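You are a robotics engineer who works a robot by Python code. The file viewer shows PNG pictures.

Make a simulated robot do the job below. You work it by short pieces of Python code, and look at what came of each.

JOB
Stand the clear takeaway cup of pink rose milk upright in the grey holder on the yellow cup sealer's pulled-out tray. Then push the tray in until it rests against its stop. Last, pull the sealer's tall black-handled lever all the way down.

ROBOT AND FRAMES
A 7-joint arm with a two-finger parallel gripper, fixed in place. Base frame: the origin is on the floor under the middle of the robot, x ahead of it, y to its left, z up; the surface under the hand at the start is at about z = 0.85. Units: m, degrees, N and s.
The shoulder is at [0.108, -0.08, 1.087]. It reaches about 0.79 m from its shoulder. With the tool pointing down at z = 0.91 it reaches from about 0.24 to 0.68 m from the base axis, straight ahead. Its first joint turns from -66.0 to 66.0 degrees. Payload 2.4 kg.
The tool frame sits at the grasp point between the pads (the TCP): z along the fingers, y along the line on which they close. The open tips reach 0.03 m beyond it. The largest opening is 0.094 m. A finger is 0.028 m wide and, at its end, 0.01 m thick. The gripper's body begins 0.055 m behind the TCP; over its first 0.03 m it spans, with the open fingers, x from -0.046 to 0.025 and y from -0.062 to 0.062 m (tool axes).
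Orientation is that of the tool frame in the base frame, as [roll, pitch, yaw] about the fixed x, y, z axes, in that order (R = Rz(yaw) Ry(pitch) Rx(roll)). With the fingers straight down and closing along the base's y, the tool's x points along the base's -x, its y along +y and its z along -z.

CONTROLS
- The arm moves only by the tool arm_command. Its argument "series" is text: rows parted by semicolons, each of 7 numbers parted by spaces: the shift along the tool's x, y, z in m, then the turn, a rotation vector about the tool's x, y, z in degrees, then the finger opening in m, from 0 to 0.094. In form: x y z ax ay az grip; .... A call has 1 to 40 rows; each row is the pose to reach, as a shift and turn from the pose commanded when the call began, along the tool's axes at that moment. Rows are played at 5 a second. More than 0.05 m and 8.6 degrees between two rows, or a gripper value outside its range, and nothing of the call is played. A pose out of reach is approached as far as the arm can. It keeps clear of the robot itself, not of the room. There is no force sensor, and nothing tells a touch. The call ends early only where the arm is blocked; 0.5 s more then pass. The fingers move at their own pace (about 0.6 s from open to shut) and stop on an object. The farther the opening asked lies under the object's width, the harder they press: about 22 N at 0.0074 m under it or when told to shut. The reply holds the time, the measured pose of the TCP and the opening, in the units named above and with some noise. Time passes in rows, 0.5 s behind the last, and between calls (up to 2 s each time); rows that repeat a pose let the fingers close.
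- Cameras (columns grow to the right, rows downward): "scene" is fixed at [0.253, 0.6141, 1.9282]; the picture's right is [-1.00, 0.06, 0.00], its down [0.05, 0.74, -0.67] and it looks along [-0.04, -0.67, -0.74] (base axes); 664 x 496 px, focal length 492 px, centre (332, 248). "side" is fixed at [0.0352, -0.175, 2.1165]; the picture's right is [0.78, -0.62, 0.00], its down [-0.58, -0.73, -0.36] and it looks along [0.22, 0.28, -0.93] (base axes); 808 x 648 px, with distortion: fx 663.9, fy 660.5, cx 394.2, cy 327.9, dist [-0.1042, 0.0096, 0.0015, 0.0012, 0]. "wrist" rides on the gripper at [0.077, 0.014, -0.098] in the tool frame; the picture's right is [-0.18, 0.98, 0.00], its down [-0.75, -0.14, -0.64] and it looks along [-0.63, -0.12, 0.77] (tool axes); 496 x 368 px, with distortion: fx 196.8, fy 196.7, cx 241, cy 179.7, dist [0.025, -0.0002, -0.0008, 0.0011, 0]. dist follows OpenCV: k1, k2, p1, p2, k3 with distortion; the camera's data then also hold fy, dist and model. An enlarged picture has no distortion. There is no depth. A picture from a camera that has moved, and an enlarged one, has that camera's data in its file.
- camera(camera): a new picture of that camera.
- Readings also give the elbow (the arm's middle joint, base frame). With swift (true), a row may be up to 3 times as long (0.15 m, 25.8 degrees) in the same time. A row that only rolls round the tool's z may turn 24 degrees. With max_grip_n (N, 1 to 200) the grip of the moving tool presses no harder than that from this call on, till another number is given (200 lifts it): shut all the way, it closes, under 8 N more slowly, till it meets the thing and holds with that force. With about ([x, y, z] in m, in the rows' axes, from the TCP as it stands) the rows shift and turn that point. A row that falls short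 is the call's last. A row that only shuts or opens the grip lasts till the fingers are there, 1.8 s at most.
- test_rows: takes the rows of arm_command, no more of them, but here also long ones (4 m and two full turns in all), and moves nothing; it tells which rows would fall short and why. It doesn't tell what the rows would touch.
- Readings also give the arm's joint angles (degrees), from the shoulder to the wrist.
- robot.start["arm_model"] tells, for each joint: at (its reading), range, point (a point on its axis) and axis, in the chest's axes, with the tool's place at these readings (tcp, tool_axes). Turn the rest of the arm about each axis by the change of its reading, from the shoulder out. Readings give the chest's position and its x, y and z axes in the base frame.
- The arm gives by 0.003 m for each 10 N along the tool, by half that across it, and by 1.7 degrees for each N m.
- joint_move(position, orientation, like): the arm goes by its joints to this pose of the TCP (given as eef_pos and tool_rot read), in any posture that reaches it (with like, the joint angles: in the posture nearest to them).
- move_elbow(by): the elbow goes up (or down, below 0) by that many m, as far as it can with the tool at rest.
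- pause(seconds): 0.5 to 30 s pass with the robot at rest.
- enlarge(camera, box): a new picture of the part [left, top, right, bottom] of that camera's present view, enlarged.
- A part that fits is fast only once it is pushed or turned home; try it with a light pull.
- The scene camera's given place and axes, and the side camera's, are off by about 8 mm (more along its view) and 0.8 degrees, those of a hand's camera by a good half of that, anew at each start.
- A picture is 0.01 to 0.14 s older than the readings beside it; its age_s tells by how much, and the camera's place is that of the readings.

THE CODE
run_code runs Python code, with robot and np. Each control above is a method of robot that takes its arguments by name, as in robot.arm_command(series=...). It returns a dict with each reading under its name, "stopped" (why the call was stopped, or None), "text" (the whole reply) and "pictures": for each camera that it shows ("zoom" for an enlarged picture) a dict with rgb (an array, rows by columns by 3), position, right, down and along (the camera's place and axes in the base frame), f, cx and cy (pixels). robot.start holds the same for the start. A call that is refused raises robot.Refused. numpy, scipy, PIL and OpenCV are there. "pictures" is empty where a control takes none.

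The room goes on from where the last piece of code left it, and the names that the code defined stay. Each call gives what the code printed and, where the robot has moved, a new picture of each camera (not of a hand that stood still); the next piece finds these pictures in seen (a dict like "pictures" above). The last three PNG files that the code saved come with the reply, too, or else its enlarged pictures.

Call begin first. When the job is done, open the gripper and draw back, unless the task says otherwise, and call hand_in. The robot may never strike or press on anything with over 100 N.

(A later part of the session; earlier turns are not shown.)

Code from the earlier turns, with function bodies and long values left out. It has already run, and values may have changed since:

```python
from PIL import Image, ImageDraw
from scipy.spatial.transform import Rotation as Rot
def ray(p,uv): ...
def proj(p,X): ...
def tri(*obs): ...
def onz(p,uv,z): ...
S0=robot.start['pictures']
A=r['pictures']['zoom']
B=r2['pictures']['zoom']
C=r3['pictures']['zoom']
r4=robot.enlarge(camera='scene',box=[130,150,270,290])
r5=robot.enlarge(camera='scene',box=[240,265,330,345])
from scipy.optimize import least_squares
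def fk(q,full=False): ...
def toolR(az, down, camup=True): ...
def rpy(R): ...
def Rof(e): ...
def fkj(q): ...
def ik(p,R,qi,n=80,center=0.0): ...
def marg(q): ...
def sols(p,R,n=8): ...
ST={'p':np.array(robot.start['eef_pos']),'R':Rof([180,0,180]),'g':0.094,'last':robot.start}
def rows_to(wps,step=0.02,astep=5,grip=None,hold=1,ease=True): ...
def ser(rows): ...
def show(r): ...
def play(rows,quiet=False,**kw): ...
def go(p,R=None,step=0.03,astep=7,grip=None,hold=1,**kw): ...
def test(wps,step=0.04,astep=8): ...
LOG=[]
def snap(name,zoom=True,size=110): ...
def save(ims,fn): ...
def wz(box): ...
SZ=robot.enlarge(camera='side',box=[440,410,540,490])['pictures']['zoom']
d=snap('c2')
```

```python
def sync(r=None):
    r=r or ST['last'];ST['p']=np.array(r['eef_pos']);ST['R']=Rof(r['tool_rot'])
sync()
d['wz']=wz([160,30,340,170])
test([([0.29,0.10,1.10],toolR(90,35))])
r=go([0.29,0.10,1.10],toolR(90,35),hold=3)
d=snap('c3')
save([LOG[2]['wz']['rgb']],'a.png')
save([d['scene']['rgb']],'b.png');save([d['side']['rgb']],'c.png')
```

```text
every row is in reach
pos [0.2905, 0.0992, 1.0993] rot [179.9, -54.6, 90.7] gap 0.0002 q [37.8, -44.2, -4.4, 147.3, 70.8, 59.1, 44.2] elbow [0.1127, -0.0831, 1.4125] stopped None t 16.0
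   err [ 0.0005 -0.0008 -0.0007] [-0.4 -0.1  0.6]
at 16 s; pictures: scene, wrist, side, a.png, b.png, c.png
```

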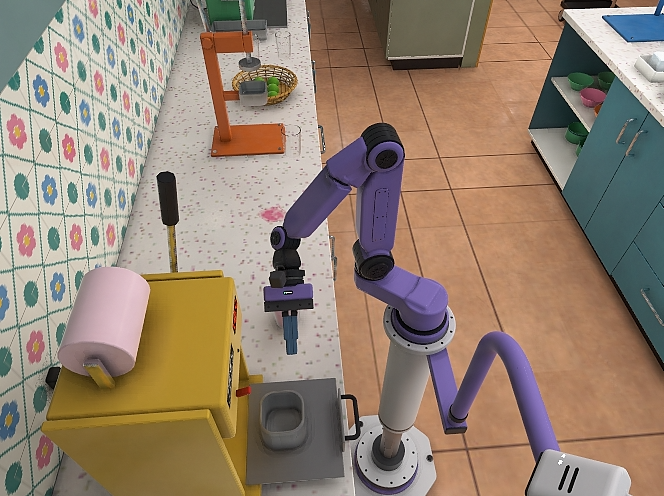

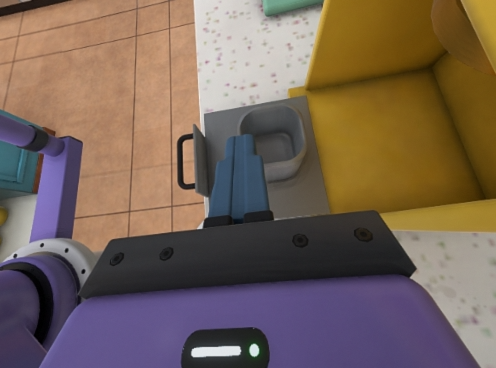

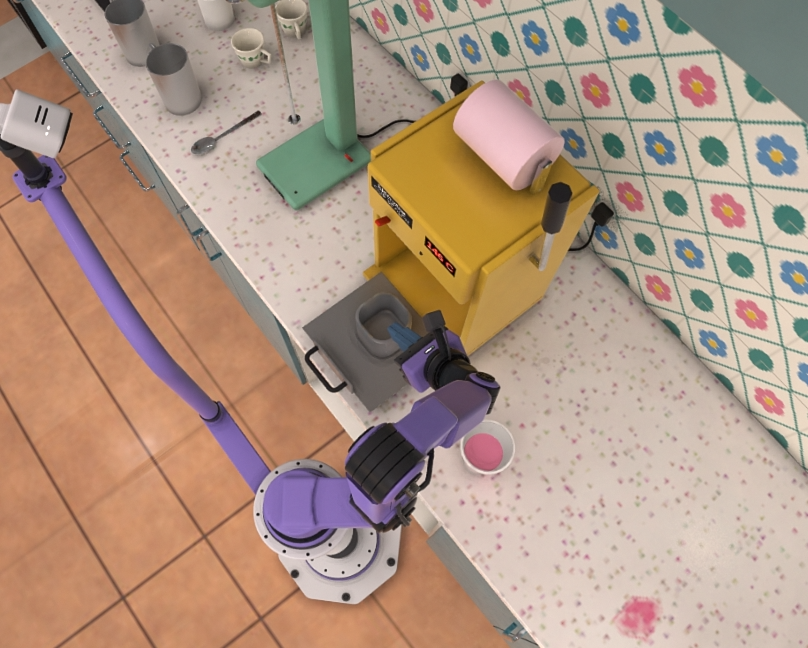

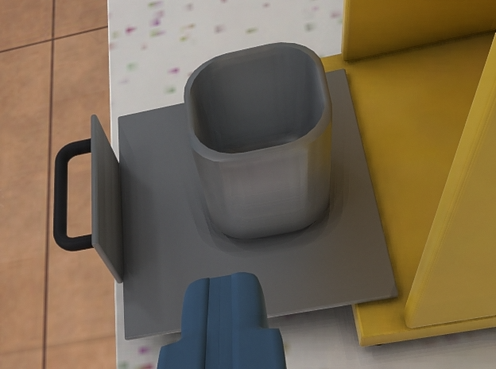

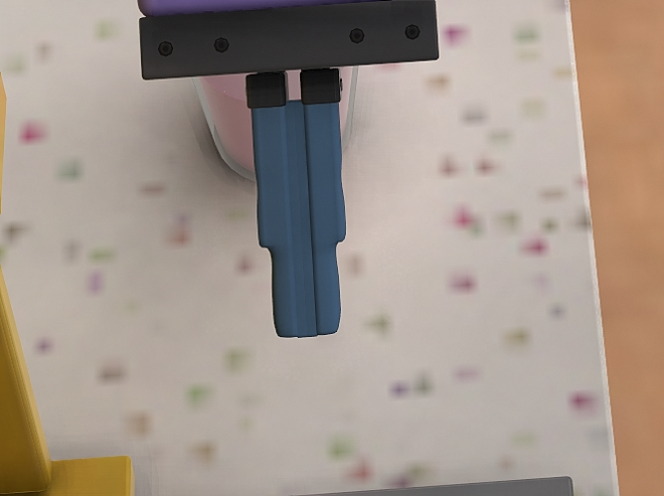

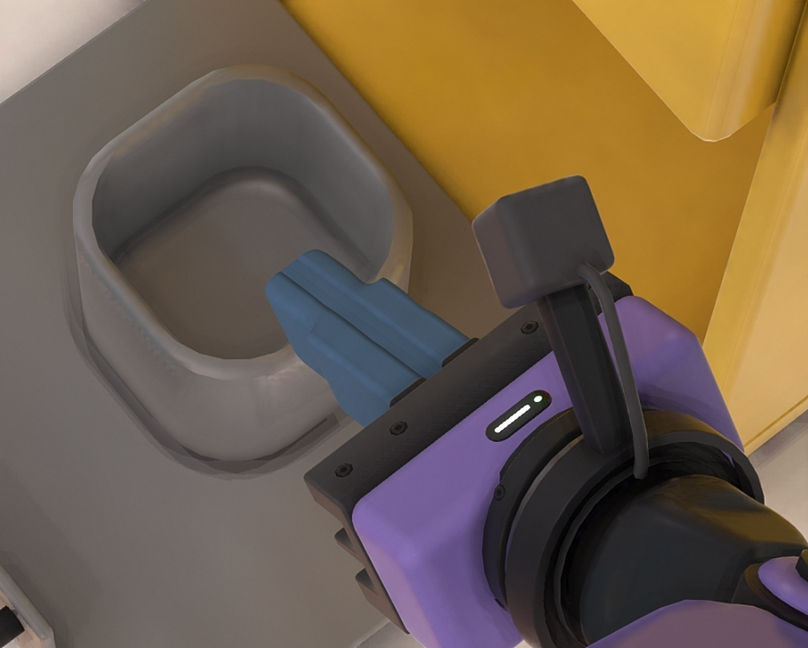

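```python
LOG[3]['wz']=wz([160,70,360,230])
L=LOG
def corr(p,cam,x,d=None):
    i={'scene':0,'side':6,'wrist':12}[cam];dt=x[i:i+3];dr=x[i+3:i+6]
    if cam=='wrist':
        # axes in camera's own frame
        Rc=np.stack([p['right'],p['down'],p['along']],1);dt=Rc@dt;dr=Rc@dr
    Q=Rot.from_rotvec(dr).as_matrix();q=dict(p)
    q['position']=np.array(p['position'])+dt
    for k in('right','down','along'):q[k]=Q@np.array(p[k])
    return q
tobs=[] # (cam,pic,log,idx,uv)
def addt(cam,pic,l,uvs):
    for i,uv in uvs.items(): tobs.append((cam,pic,l,i,uv))
addt('wrist',L[1]['wrist'],L[1],{0:(117,259),1:(166.5,253.5),2:(300.5,240.5),3:(364,234.5)})
addt('side',L[0]['side'],L[0],{0:(526,483),1:(461,416)})
addt('scene',L[1]['scene'],L[1],{3:(184,76),2:(229,74),1:(339.5,69.5),0:(385,67.5)})
addt('side',L[1]['side'],L[1],{0:(453,606),1:(507,556),2:(638,435),3:(692,386)})
addt('scene',L[2]['scene'],L[2],{3:(173,55),2:(223,53),1:(345.5,47),0:(395,44)})
addt('side',L[2]['side'],L[2],{0:(387,534),1:(443,489),2:(575,381)})
addt('scene',L[3]['scene'],L[3],{3:(166,48.5),2:(221.5,45),1:(357,36),0:(412,32)})
addt('side',L[3]['side'],L[3],{0:(344,470),1:(398.5,428.5),2:(529.5,327.5)})
W={'T1':[('scene',A,(404,258)),('side',B,(337,585)),('wrist',L[1]['wz'],(95,300)),('wrist',L[2]['wz'],(125,339))],
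'T2':[('scene',A,(421,458)),('side',B,(108,299)),('wrist',L[1]['wz'],(102,140)),('wrist',L[2]['wz'],(118,117))],
'T3':[('scene',A,(223,473)),('side',B,(375,110)),('wrist',L[1]['wz'],(291,98)),('wrist',L[2]['wz'],(345,69))],
'T4':[('scene',A,(230,269)),('side',B,(607,378)),('wrist',L[1]['wz'],(318,261)),('wrist',L[2]['wz'],(397,296))],
'lev':[('scene',r4['pictures']['zoom'],(212,96)),('side',C,(464,176))]}
def BA():
    names=list(W)
    X0=np.concatenate([np.zeros(18),[0.025,-0.063,0.05,0.027]]+[tri(*[(p,uv) for c,p,uv in W[n]])[0] for n in names])
    def res(x,v=False):
        e=[];sx,sz,y1,y2=x[18:22];S=np.array([[sx,-y1,sz],[sx,-y2,sz],[sx,y2,sz],[sx,y1,sz]])
        def one(c,p,uv,X,sig,nm):
            o,dv=ray(corr(p,c,x),uv);w=X-o;w=w-dv*(w@dv);e.extend(w/sig)
            if v:print(nm,c,round(np.linalg.norm(w)*1000,1),end='; ')
        for c,p,l,i,uv in tobs: one(c,p,uv,l['p']+l['R']@S[i],0.0006,l['name'])
        for k,n in enumerate(names):
            for c,p,uv in W[n]: one(c,p,uv,x[22+3*k:25+3*k],0.001,n)
        for i,(a,b) in enumerate(((.008,.012),(.008,.012),(.004,.006))):
            e.extend(x[6*i:6*i+3]/a);e.extend(x[6*i+3:6*i+6]/b)
        e.append((sx-0.025)/0.001)
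        return np.array(e)
    s=least_squares(res,X0,x_scale=0.01,diff_step=None);res(s.x,True);print()
    print(s.x[:18].reshape(3,6),s.x[18:22])
    for k,n in enumerate(names):print(n,s.x[22+3*k:25+3*k])
    return s.x
CAL=BA()
def cc(p,cam): return corr(p,cam,CAL)
save([LOG[3]['wz']['rgb']],'a.png')
```

```text
c1 wrist 0.3; c1 wrist 0.2; c1 wrist 0.2; c1 wrist 0.1; c0 side 0.4; c0 side 0.1; c1 scene 0.3; c1 scene 0.2; c1 scene 0.2; c1 scene 0.4; c1 side 0.4; c1 side 0.5; c1 side 0.5; c1 side 0.3; c2 scene 0.6; c2 scene 0.6; c2 scene 0.6; c2 scene 0.9; c2 side 1.2; c2 side 1.3; c2 side 0.9; c3 scene 0.4; c3 scene 0.3; c3 scene 0.4; c3 scene 0.3; c3 side 1.0; c3 side 1.0; c3 side 1.0; T1 scene 0.6; T1 side 0.7; T1 wrist 0.9; T1 wrist 1.4; T2 scene 0.5; T2 side 1.4; T2 wrist 0.5; T2 wrist 1.3; T3 scene 0.6; T3 side 0.6; T3 wrist 0.4; T3 wrist 1.2; T4 scene 1.4; T4 side 0.8; T4 wrist 2.2; T4 wrist 2.0; lev scene 0.2; lev side 0.2; 
[[-0.0008  0.0053  0.0068  0.0059  0.0033 -0.0142]
 [ 0.0034 -0.0017 -0.0088 -0.0007 -0.0113  0.0049]
 [-0.0006 -0.0024 -0.0005  0.0009 -0.0063 -0.0034]] [ 0.0241 -0.0632  0.0393  0.0216]
T1 [0.1997 0.0825 0.8875]
T2 [0.1997 0.3006 0.889 ]
T3 [0.397  0.3002 0.8888]
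T4 [0.3972 0.0818 0.8859]
lev [0.455  0.0308 1.4587]
at 16 s; pictures: a.png
```

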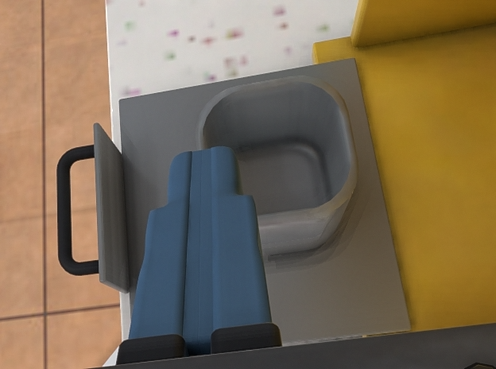

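```python
W['T2'].append(('wrist',L[3]['wz'],(120,99)));W['T3'].append(('wrist',L[3]['wz'],(355,58)))
CAL=BA()
Ac,Bc,Cc=cc(A,'scene'),cc(B,'side'),cc(C,'side');SZc=cc(SZ,'side');R5=cc(r5['pictures']['zoom'],'scene');R4=cc(r4['pictures']['zoom'],'scene')
w1,w2,w3=[cc(L[i]['wz'],'wrist') for i in (1,2,3)];w0=cc(S0['wrist'],'wrist')
cr,e=tri((SZc,(383.5,297.5)),(R5,(329,165.5)));print('cup rim',cr,e)
for p,uvs in ((SZc,[(374,78),(602,300),(399,517),(165,295)]),(R5,[(208,175),(450,160),(330,68),(325,263)])):
    print([round(np.linalg.norm(onz(p,uv,cr[2])-cr),4) for uv in uvs])
print('holder',tri((Ac,(295,326)),(Bc,(383,263)),(w2,(258,101))))
print('handle',tri((Ac,(444,297)),(Bc,(213,515)),(w2,(63,243)),(w3,(68,265))),tri((Ac,(448,378)),(Bc,(121,396)),(w2,(63,153)),(w3,(66,158))))
print('plate top',tri((Ac,(411,279)),(Bc,(277,497)),(w2,(94,245)),(w3,(101,285))),tri((Bc,(145,337)),(w2,(93,115)),(w3,(95,123))))
print('base corner',tri((Bc,(597,447)),(w1,(291,291)),(w2,(360,335)),(Ac,(257,252))))
print('head low corner',tri((Bc,(648,218)),(Ac,(213,190))))
print('lever pivot',tri((Cc,(400,420)),(w0,(436,169))))
print('lever handle bottom',tri((Cc,(434,285)),(R4,(228,250))))
print('stain',tri((cc(S0['scene'],'scene'),(272,214)),(cc(S0['side'],'side'),(638,617)),(w0,(89,53))))
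def circ(c,rad,n=48):
    a=np.linspace(0,2*np.pi,n);return np.array(c)+rad*np.stack([np.cos(a),np.sin(a),0*a],1)
def over(p,curves,col=(0,255,0)):
    im=Image.fromarray(np.array(p['rgb']).astype(np.uint8));dr=ImageDraw.Draw(im)
    for cv in curves:
        uv=proj(p,cv)
        if len(uv)==1: u,v=uv[0];dr.ellipse([u-2,v-2,u+2,v+2],outline=col)
        else: dr.line([tuple(a) for a in uv],fill=col,width=1)
    return np.array(im)
cs=[circ(cr,0.047),circ([cr[0],cr[1],0.85],0.03),circ([cr[0],cr[1],cr[2]-0.06],0.036)]
save([over(R5,cs),over(SZc,cs)],'a.png')
z=robot.enlarge(camera='side',box=[350,160,490,300])['pictures']['zoom']
z2=robot.enlarge(camera='scene',box=[190,270,290,450])['pictures']['zoom']
save([z['rgb']],'b.png');save([z2['rgb']],'c.png')
```

```text
c1 wrist 0.3; c1 wrist 0.2; c1 wrist 0.3; c1 wrist 0.2; c0 side 0.4; c0 side 0.0; c1 scene 0.3; c1 scene 0.2; c1 scene 0.3; c1 scene 0.4; c1 side 0.4; c1 side 0.5; c1 side 0.5; c1 side 0.3; c2 scene 0.6; c2 scene 0.7; c2 scene 0.6; c2 scene 0.8; c2 side 1.2; c2 side 1.3; c2 side 0.9; c3 scene 0.3; c3 scene 0.3; c3 scene 0.4; c3 scene 0.3; c3 side 1.0; c3 side 0.9; c3 side 1.0; T1 scene 0.4; T1 side 0.8; T1 wrist 1.0; T1 wrist 1.4; T2 scene 0.6; T2 side 1.6; T2 wrist 0.3; T2 wrist 1.6; T2 wrist 1.8; T3 scene 0.8; T3 side 0.6; T3 wrist 0.6; T3 wrist 1.0; T3 wrist 1.2; T4 scene 1.5; T4 side 1.0; T4 wrist 2.2; T4 wrist 2.1; lev scene 0.2; lev side 0.2; 
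[[-0.0023  0.0049  0.0075  0.0065  0.0014 -0.0142]
 [ 0.0022 -0.0008 -0.0088 -0.0017 -0.0126  0.0044]
 [-0.0006 -0.0024 -0.0006  0.     -0.0059 -0.0016]] [ 0.0242 -0.0634  0.0393  0.0216]
T1 [0.2    0.0822 0.8873]
T2 [0.2007 0.3007 0.8882]
T3 [0.398  0.2999 0.8881]
T4 [0.3977 0.0815 0.8853]
lev [0.4544 0.0307 1.4596]
cup rim [ 0.31   -0.1114  0.9726] [0.0, 0.0]
[np.float64(0.0485), np.float64(0.0474), np.float64(0.047), np.float64(0.0474)]
[np.float64(0.0473), np.float64(0.0476), np.float64(0.0491), np.float64(0.0466)]
holder (array([0.3197, 0.1912, 0.9712]), [0.0006, 0.0004, 0.0009])
handle (array([0.1659, 0.1496, 0.9222]), [0.004, 0.0024, 0.0016, 0.0026]) (array([0.1671, 0.2353, 0.9221]), [0.0009, 0.0011, 0.0019, 0.0012])
plate top (array([0.1972, 0.1311, 0.9366]), [0.0015, 0.0016, 0.0015, 0.0011]) (array([0.1972, 0.2494, 0.9382]), [0.0013, 0.0008, 0.0011])
base corner (array([0.3692, 0.0578, 0.8791]), [0.0026, 0.0023, 0.0035, 0.0001])
head low corner (array([0.3997, 0.0934, 1.0848]), [0.0096, 0.0096])
lever pivot (array([0.5036, 0.0319, 1.1994]), [0.0015, 0.0015])
lever handle bottom (array([0.469, 0.03 , 1.368]), [0.0005, 0.0005])
stain (array([ 0.3459, -0.5065,  0.8579]), [0.007, 0.0009, 0.0071])
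at 16 s; pictures: a.png, b.png, c.png
```

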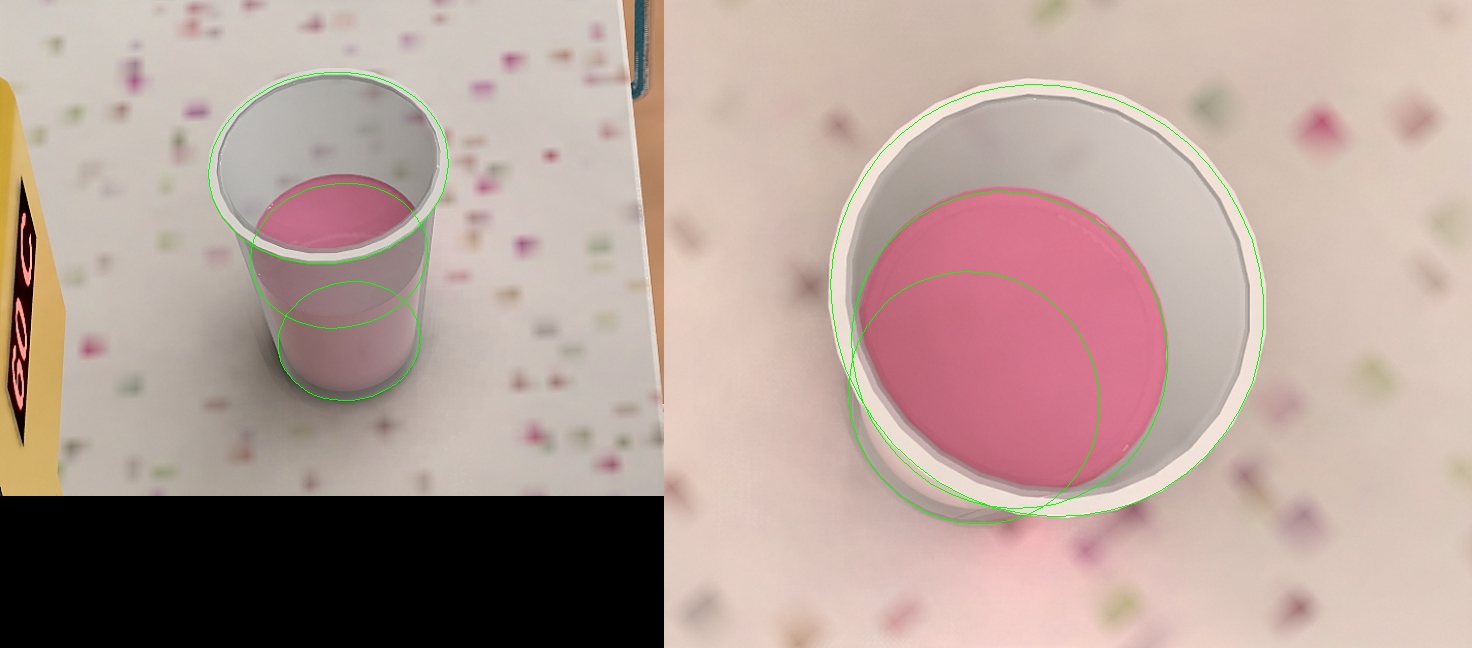

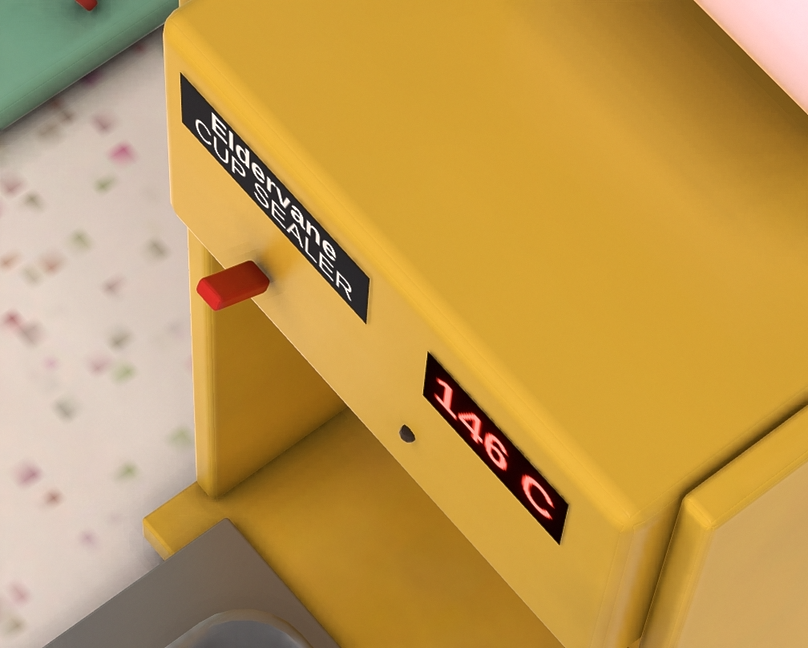

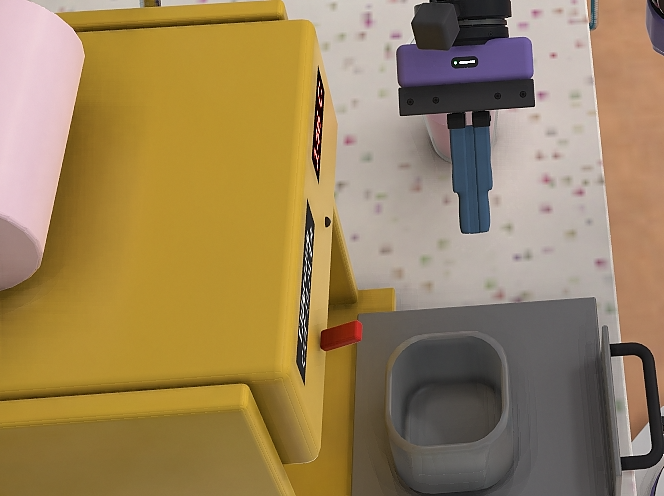

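```python
zc,z2c=cc(z,'side'),cc(z2,'scene')
for nm,a,b in (('dispTR',(568,500),(319,67)),('dispBR',(559,544),(324,96)),('dispTL',(428,352),(312,150)),('dot',(407,433),(327,222)),('red',(207,293),(357,332)),('panel top',(690,500),(283,5)),('panel L bottom',(205,495),(None))):
    if b: print(nm,tri((zc,a),(z2c,b)))
print('panel R bottom',tri((Bc,(637,408)),(w2,(410,327)),(w1,(326,279))))
def rsq(c,h,rr,n=8):
    P=[]
    for k,(sx,sy) in enumerate(((1,1),(-1,1),(-1,-1),(1,-1))):
        for a in np.linspace(k*np.pi/2,(k+1)*np.pi/2,n):
            P.append([c[0]+sx*(h-rr)+rr*np.cos(a),c[1]+sy*(h-rr)+rr*np.sin(a),c[2]])
    return np.array(P+P[:1])
H=np.array([0.3197,0.1912,0.9712])
cs=[rsq(H,0.047,0.03),rsq(H,0.041,0.025),rsq([H[0],H[1],0.892],0.037,0.02)]
s3=cc(L[3]['side'],'side')
save([over(s3,cs),over(z2c,cs)],'a.png');save([over(w2,cs),over(w3,cs)],'b.png')
for az in (80,85,90):
  for nm,p in (('pre',[0.31,-0.21,0.955]),('cup',[0.31,-0.123,0.953]),('above',[0.32,0.179,1.095]),('hold',[0.32,0.179,0.995])):
    q,e=ik(np.array(p),toolR(az,10),[40,0,40,120,50,90,10],center=0.3);print(az,nm,round(e,4),q.round(0))
```

```text
dispTR (array([0.3789, 0.0975, 1.2494]), [0.001, 0.001])
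dispBR (array([0.3797, 0.0972, 1.2175]), [0.0004, 0.0004])
dispTL (array([0.3771, 0.1635, 1.2551]), [0.0005, 0.0005])
dot (array([0.3782, 0.1712, 1.1858]), [0.0002, 0.0002])
red (array([0.3548, 0.2519, 1.1962]), [0.0002, 0.0002])
panel top (array([0.399 , 0.0663, 1.2744]), [0.0005, 0.0005])
panel R bottom (array([0.401 , 0.0587, 0.8833]), [0.0007, 0.0007, 0.0005])
80 pre 0.0 [ 40.  21.  60. 105.  38.  92.   9.]
80 cup 0.0 [ 35.  20.  57. 122.  45.  81.   1.]
80 above 0.0 [ 54. -79.  21. 143. 121.  71.  13.]
80 hold 0.02 [-30.  55.  48. 147.  78.  76. -15.]
85 pre 0.0 [ 41.  18.  61. 103.  36.  94.  10.]
85 cup 0.0 [ 36.  17.  57. 119.  42.  82.   2.]
85 above 0.0 [ 52. -75.  22. 141. 114.  73.  16.]
85 hold 0.0074 [ 27. -42.  48. 147. 111.  85. -14.]
90 pre 0.0 [ 41.  15.  61. 100.  33.  96.  10.]
90 cup 0.0 [ 36.  14.  58. 117.  40.  84.   4.]
90 above 0.0 [ 50. -71.  23. 138. 106.  74.  18.]
90 hold 0.0 [ 36. -53.  47. 141. 108.  82.  -8.]
at 16 s; pictures: a.png, b.png
```

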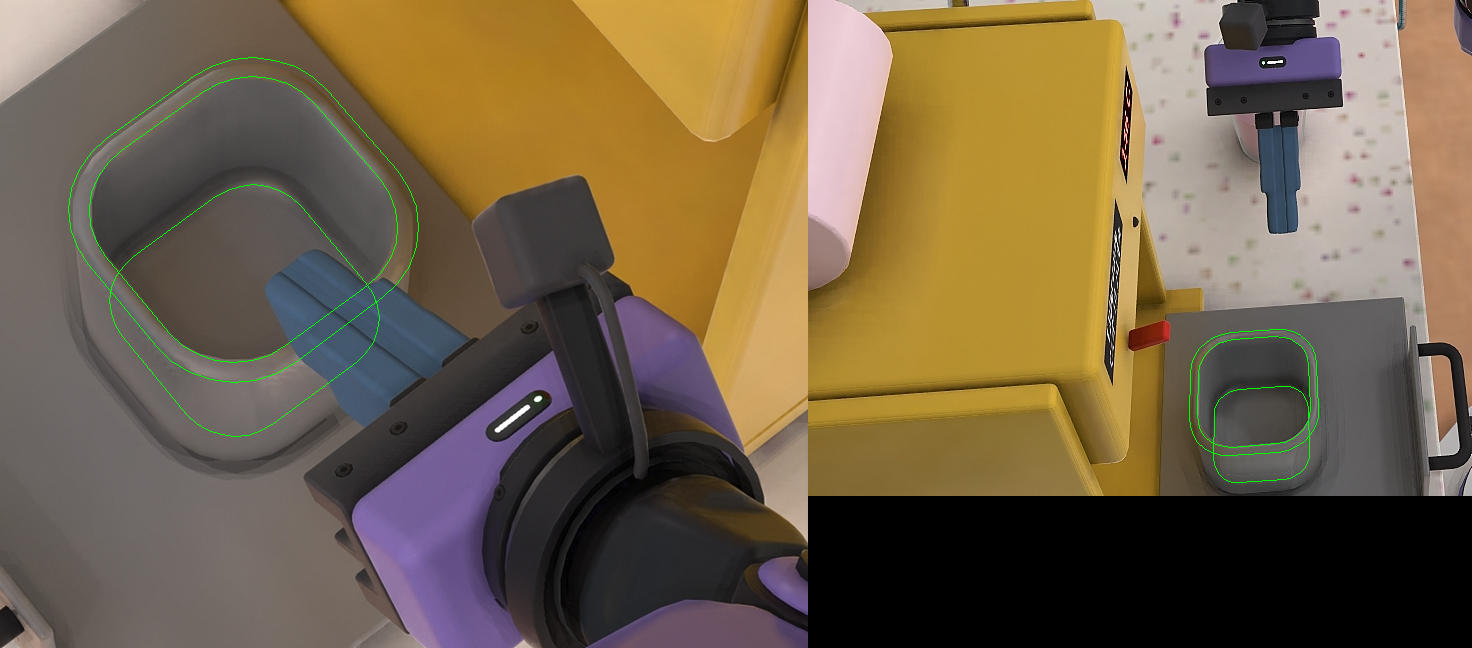

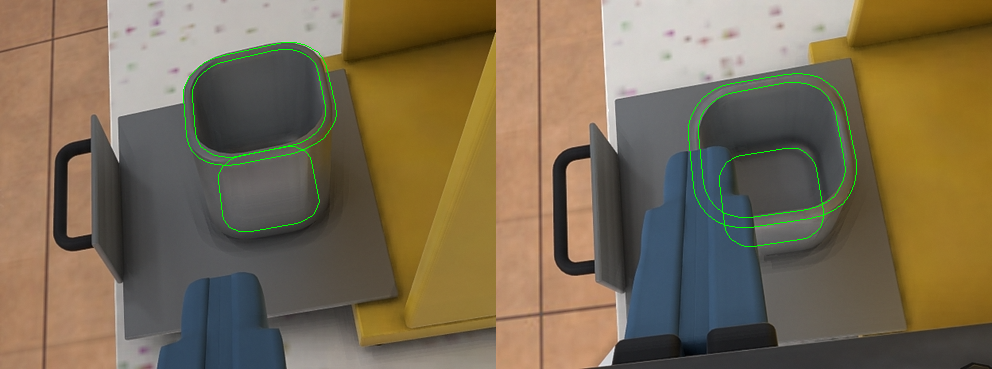

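```python
def onx(p,uv,x):
    o,d=ray(p,uv);return (o+d*(x-o[0])/d[0]).round(4)
def ony(p,uv,y):
    o,d=ray(p,uv);return (o+d*(y-o[1])/d[1]).round(4)
print(onx(Bc,(645,217),0.381),onx(z2c,(318,460),0.381),onx(zc,(175,210),0.381))
RG=toolR(90,10)
test([([0.305,0.08,1.09],RG),([0.315,0.179,1.09],RG),([0.32,0.179,0.995],RG)])
sync()
r=go([0.305,0.08,1.09],RG,step=0.02,astep=5,hold=2)
r=go([0.315,0.179,1.085],RG,step=0.02,astep=5,hold=2)
```

```text
[0.381  0.0732 1.1615] [0.381  0.3071 1.1508] [0.381  0.3059 1.1548]
every row is in reach
pos [0.3059, 0.0803, 1.0895] rot [-179.4, -80.3, 89.2] gap 0.0002 q [54.1, -52.6, 22.9, 143.7, 86.5, 80.9, 13.6] elbow [0.215, -0.1121, 1.3764] stopped None t 18.1
   err [ 0.0009  0.0003 -0.0005] [ 0.3  0.1 -0.2]
pos [0.3159, 0.1798, 1.0848] rot [-179.3, -80.3, 89.1] gap 0.0002 q [51.3, -72.3, 25.9, 138.6, 108.1, 75.0, 15.1] elbow [0.2216, -0.0489, 1.3671] stopped None t 20.2
   err [ 0.0009  0.0008 -0.0002] [ 0.3  0.1 -0.2]
at 20 s; pictures: scene, wrist, side
```

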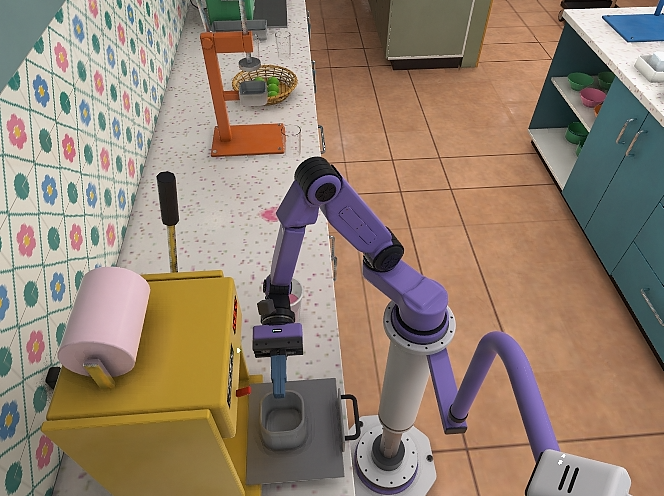

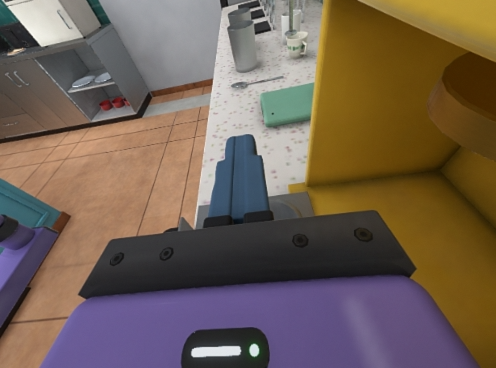

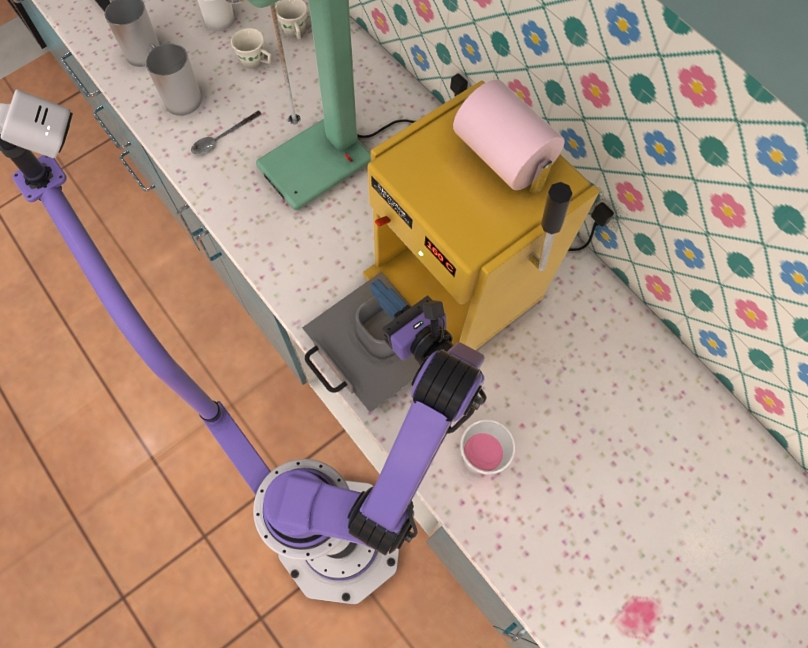

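```python
r=go([0.31,0.05,1.085],RG,step=0.03,hold=0)
r=go([0.31,-0.215,1.07],toolR(90,22),step=0.03,hold=1)
r=go([0.31,-0.215,0.96],RG,step=0.02,astep=4,grip=0.094,hold=2)
```

```text
pos [0.311, 0.0522, 1.0839] rot [-179.2, -80.3, 88.9] gap 0.0002 q [58.7, -51.8, 25.6, 140.0, 81.2, 82.2, 14.6] elbow [0.2184, -0.1322, 1.3698] stopped None t 22.0
   err [ 0.001   0.0022 -0.0011] [ 0.3  0.1 -0.3]
pos [0.3093, -0.2136, 1.0678] rot [-179.3, -68.3, 89.0] gap 0.0002 q [55.9, -4.9, 35.1, 108.7, 36.3, 97.2, 22.4] elbow [0.1954, -0.2561, 1.341] stopped None t 25.1
   err [-0.0007  0.0014 -0.0022] [ 0.3  0.3 -0.4]
pos [0.3079, -0.2125, 0.959] rot [-179.2, -80.2, 89.1] gap 0.0937 q [55.7, -3.6, 60.8, 100.5, 37.5, 95.0, 11.6] elbow [0.2405, -0.3192, 1.2408] stopped None t 27.4
   err [-0.0021  0.0025 -0.001 ] [ 0.2  0.1 -0.1]
at 27 s; pictures: scene, wrist, side
```

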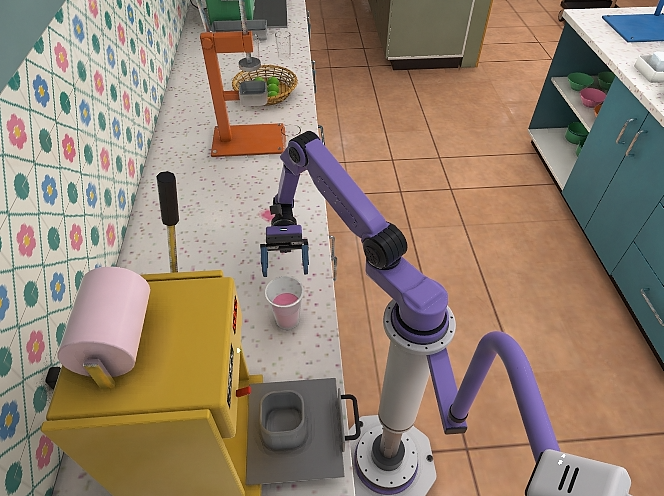

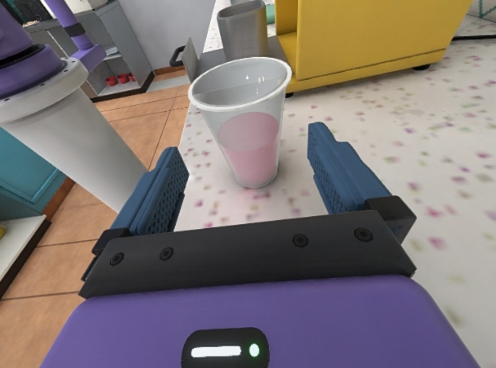

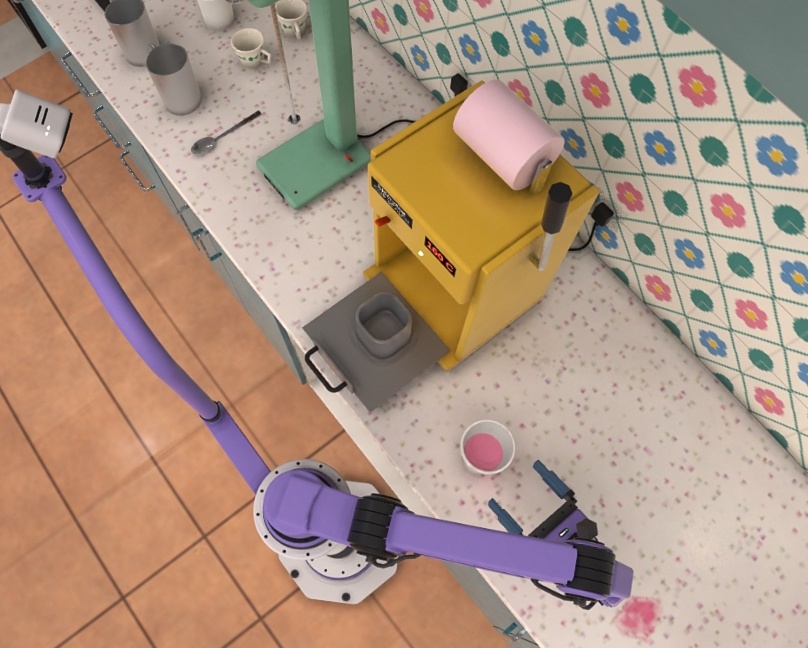

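```python
r=robot.pause(seconds=0.5);show(r);sync(r)
wp=cc(wz([150,40,340,200]),'wrist')
cs=[circ(cr,0.0475),circ([cr[0],cr[1],0.85],0.03),circ([cr[0],cr[1],0.95],0.0415)]
im=over(wp,cs)
Image.fromarray(im).resize((im.shape[1]*2,im.shape[0]*2),Image.LANCZOS).save('a.png')
Image.fromarray(wp['rgb']).resize((im.shape[1]*2,im.shape[0]*2),Image.LANCZOS).save('b.png')
```

```text
pos [0.308, -0.2123, 0.9591] rot [-179.1, -80.0, 88.9] gap 0.0937 q [55.7, -3.6, 60.8, 100.5, 37.5, 94.9, 11.6] elbow [0.239, -0.3211, 1.2375] stopped None t 27.9
at 28 s; pictures: scene, wrist, side, a.png, b.png
```

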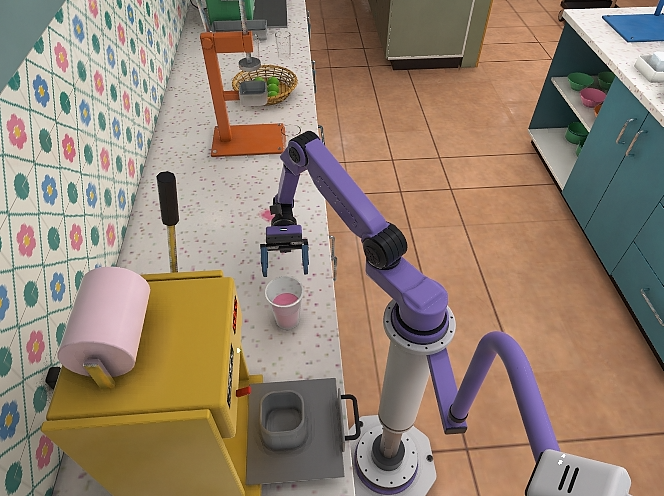

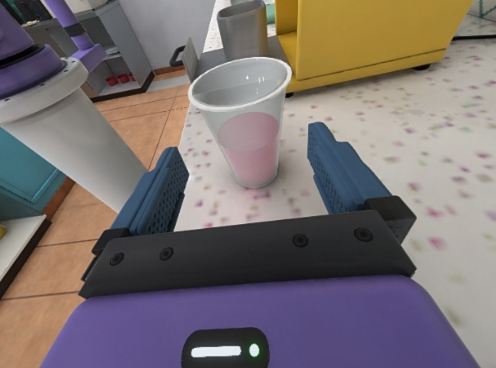

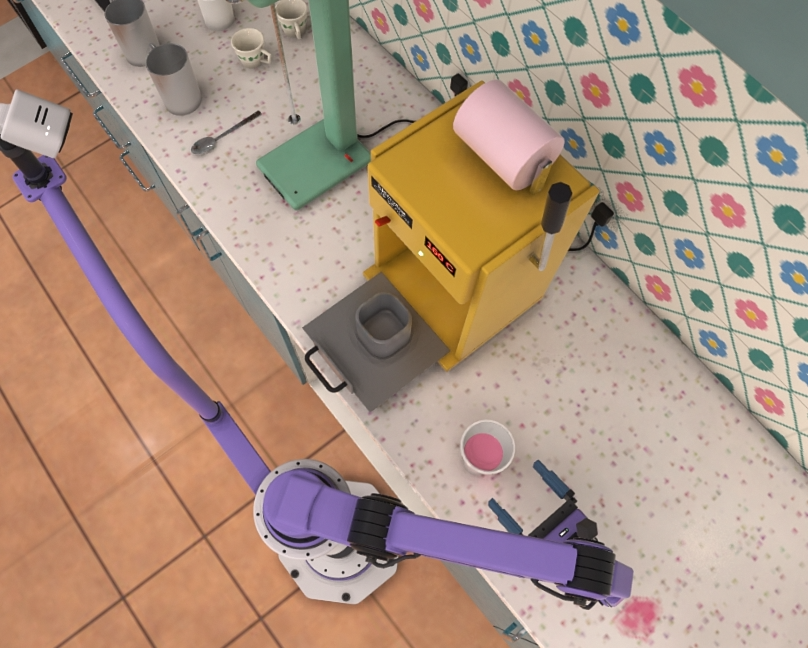

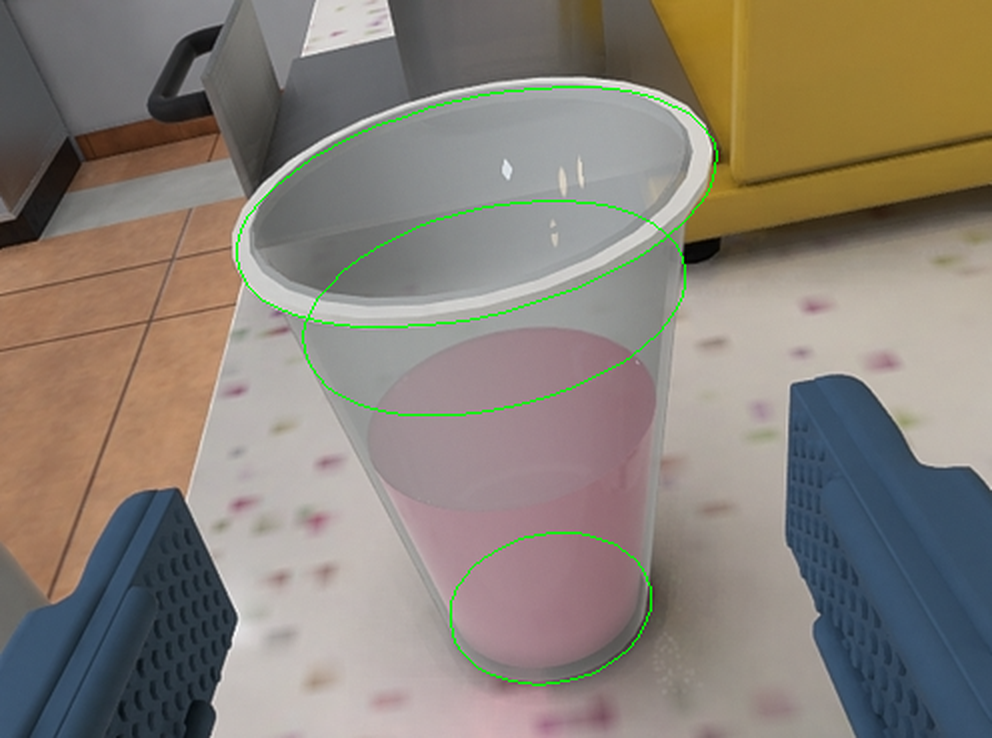

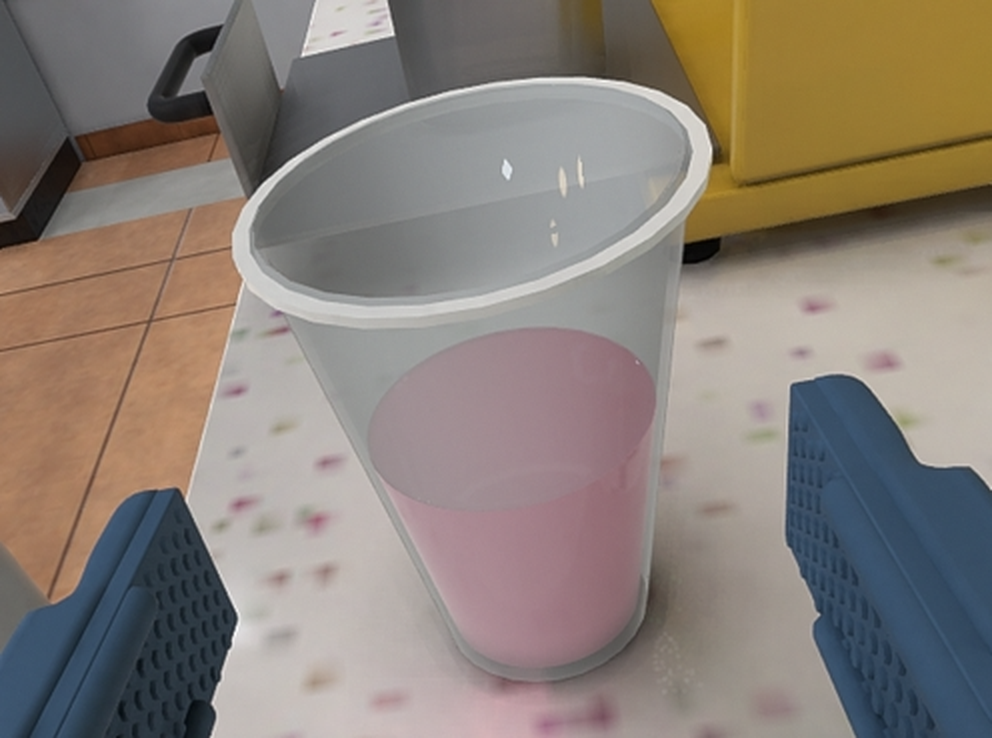

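```python
RG=toolR(90,6)
r=go([0.3095,-0.19,0.952],RG,step=0.015,astep=3,hold=2)
e=np.array(r['eef_pos'])-ST['p']
if np.linalg.norm(e)>0.001: sync()
r=go([0.3095,-0.15,0.952],RG,step=0.01,hold=2)
e=np.array(r['eef_pos'])-ST['p']
if abs(e[0])<0.0015 and abs(e[2])<0.0015:
    r=go([0.3095,-0.121,0.952],RG,step=0.008,hold=2)
s=robot.enlarge(camera='scene',box=[240,255,330,335])
s=robot.enlarge(camera='side',box=[440,405,560,505])
```

```text
pos [0.3101, -0.1911, 0.9507] rot [179.2, -84.1, 90.7] gap 0.0937 q [54.4, -3.9, 63.4, 102.8, 39.6, 94.8, 8.7] elbow [0.2503, -0.3182, 1.226] stopped None t 29.0
   err [ 0.0006 -0.0011 -0.0013] [ 0.1 -0.1 -0.1]
pos [0.3095, -0.1508, 0.9535] rot [179.2, -84.1, 90.7] gap 0.0937 q [51.7, -4.7, 61.4, 111.0, 42.9, 89.6, 5.1] elbow [0.2696, -0.3, 1.2358] stopped None t 30.9
   err [ 0.     -0.0008  0.0015] [ 0.1 -0.1 -0.1]
at 31 s; pictures: scene, wrist, side, 052_zoom.png, 053_zoom.png
```

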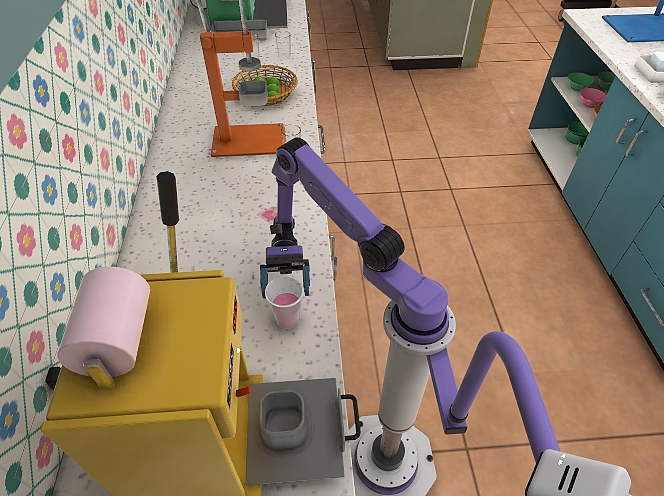

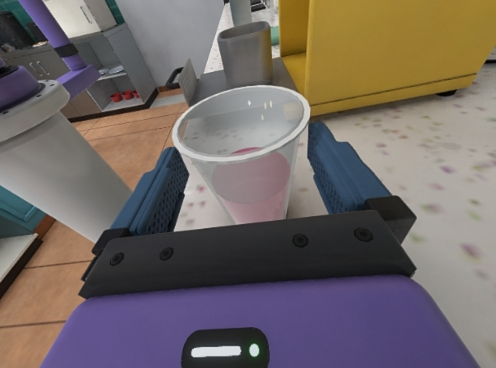

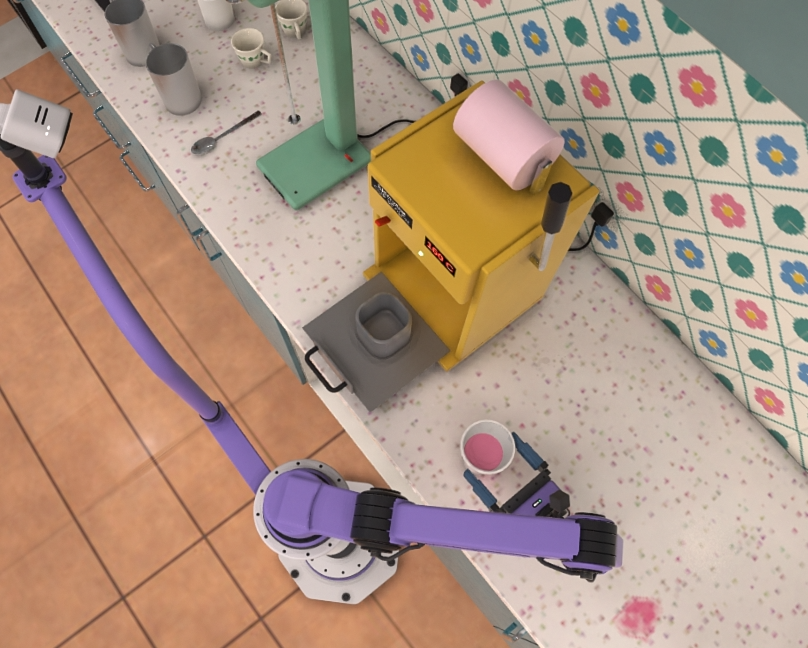

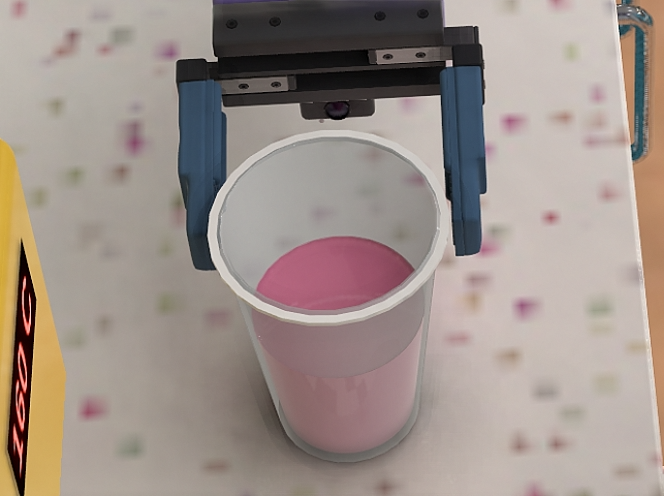

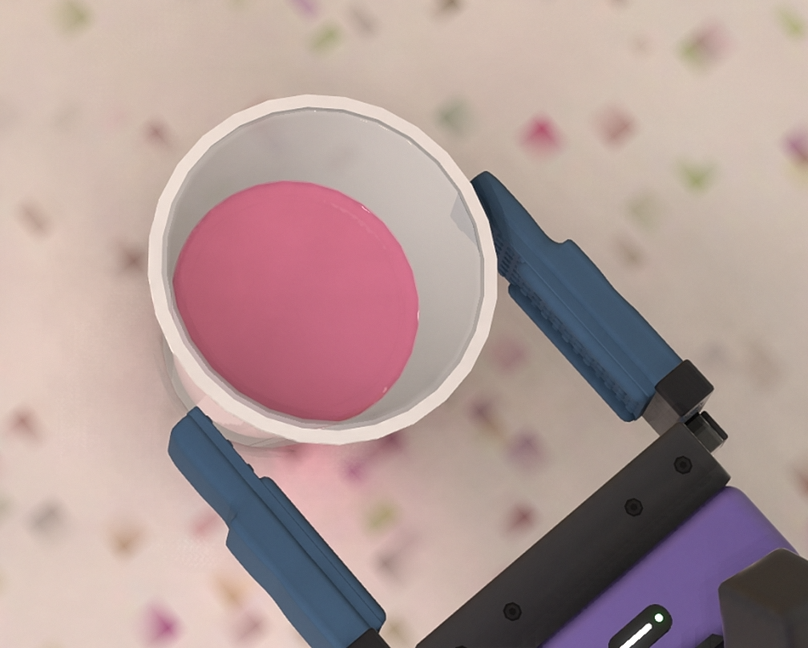

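```python
r=go([0.3095,-0.119,0.951],RG,step=0.008,hold=2)
r=go(ST['p'],grip=0.0,hold=9,max_grip_n=10)
s=robot.enlarge(camera='scene',box=[240,255,330,335])
s=robot.enlarge(camera='side',box=[440,405,560,505])
wg=cc(wz([130,70,360,240]),'wrist');PG=(np.array(r['eef_pos']),Rof(r['tool_rot']))
```

```text
pos [0.3081, -0.1181, 0.9513] rot [179.5, -84.1, 90.3] gap 0.0937 q [49.3, -5.2, 60.8, 116.3, 46.0, 86.1, 2.1] elbow [0.2782, -0.2876, 1.2408] stopped None t 32.8
   err [-0.0014  0.0009  0.0003] [ 0.1 -0.1 -0.2]
pos [0.3082, -0.1182, 0.9514] rot [-179.3, -84.1, 89.0] gap 0.083 q [49.3, -5.2, 60.7, 116.3, 46.0, 86.1, 2.2] elbow [0.2782, -0.2876, 1.2408] stopped None t 35.8
   err [-0.0013  0.0008  0.0004] [ 0.1  0.1 -0.3]
at 36 s; pictures: scene, wrist, side, 057_zoom.png, 058_zoom.png, 059_zoom.png
```

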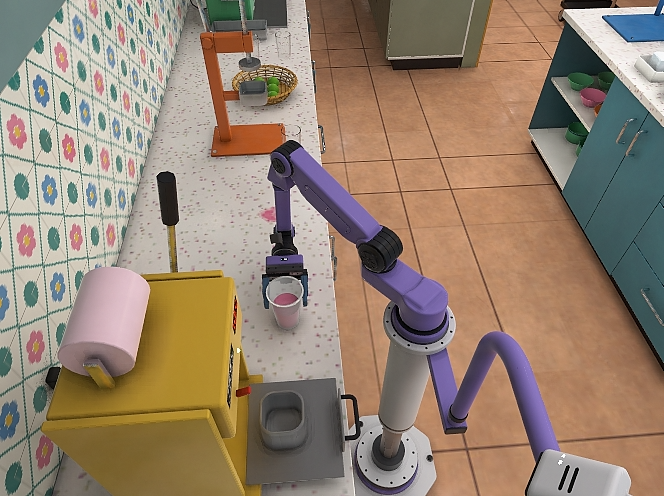

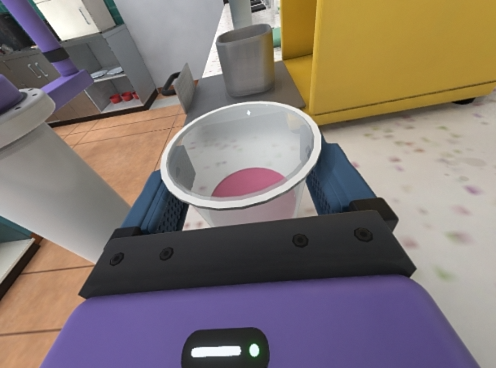

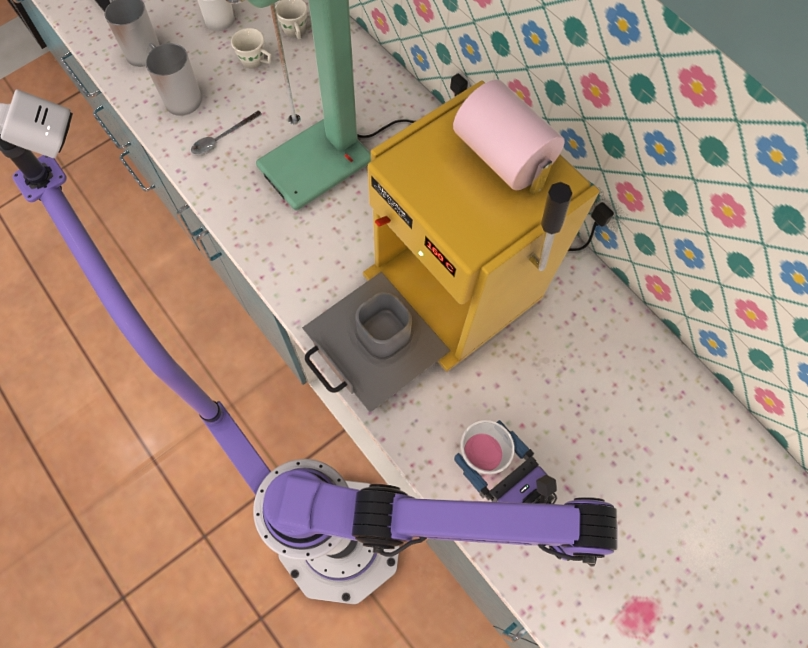

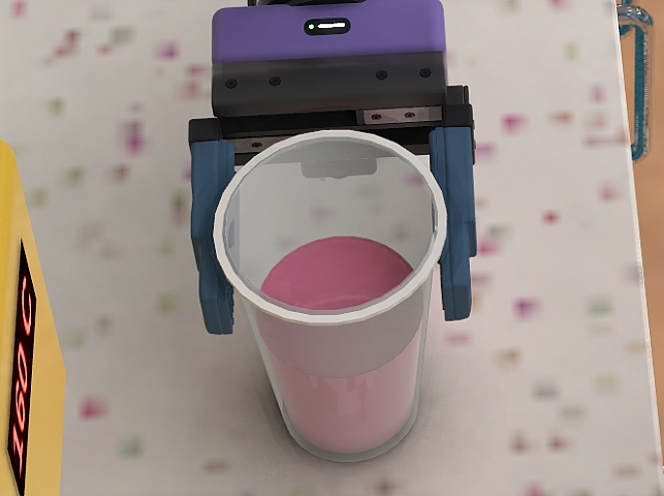

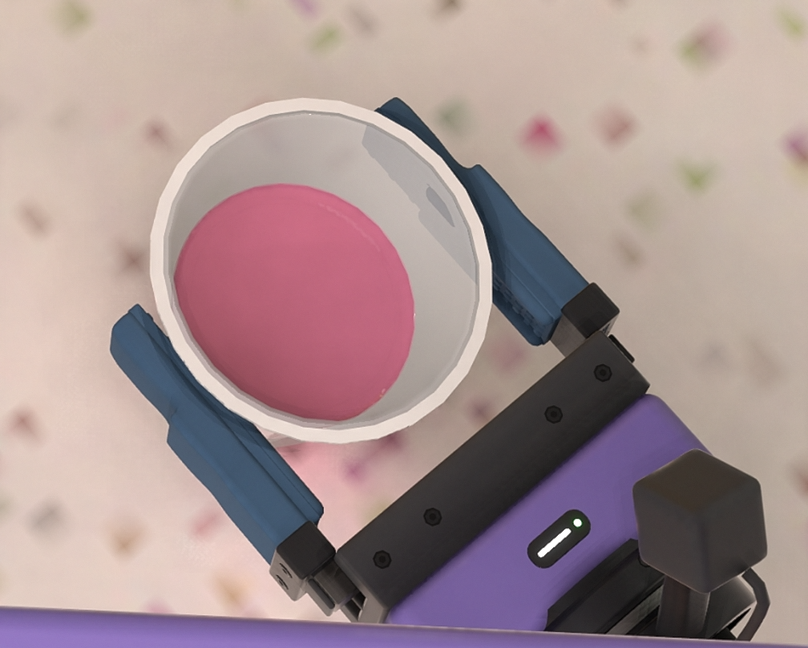

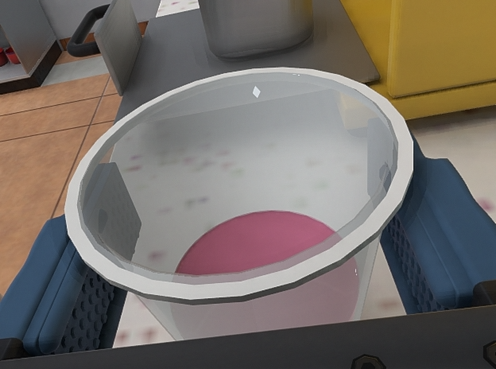

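```python
r=go(ST['p']+[0,0,0.03],step=0.008,hold=3)
wg2=cc(wz([130,70,360,240]),'wrist')
save([wg['rgb'],wg2['rgb']],'a.png')
```

```text
pos [0.3081, -0.1189, 0.9824] rot [-179.6, -84.0, 89.5] gap 0.083 q [49.2, -5.0, 54.7, 119.1, 45.7, 88.3, 4.5] elbow [0.2676, -0.2757, 1.2676] stopped None t 37.7
   err [-0.0014  0.0001  0.0014] [ 0.   0.  -0.1]
at 38 s; pictures: scene, wrist, side, a.png
```

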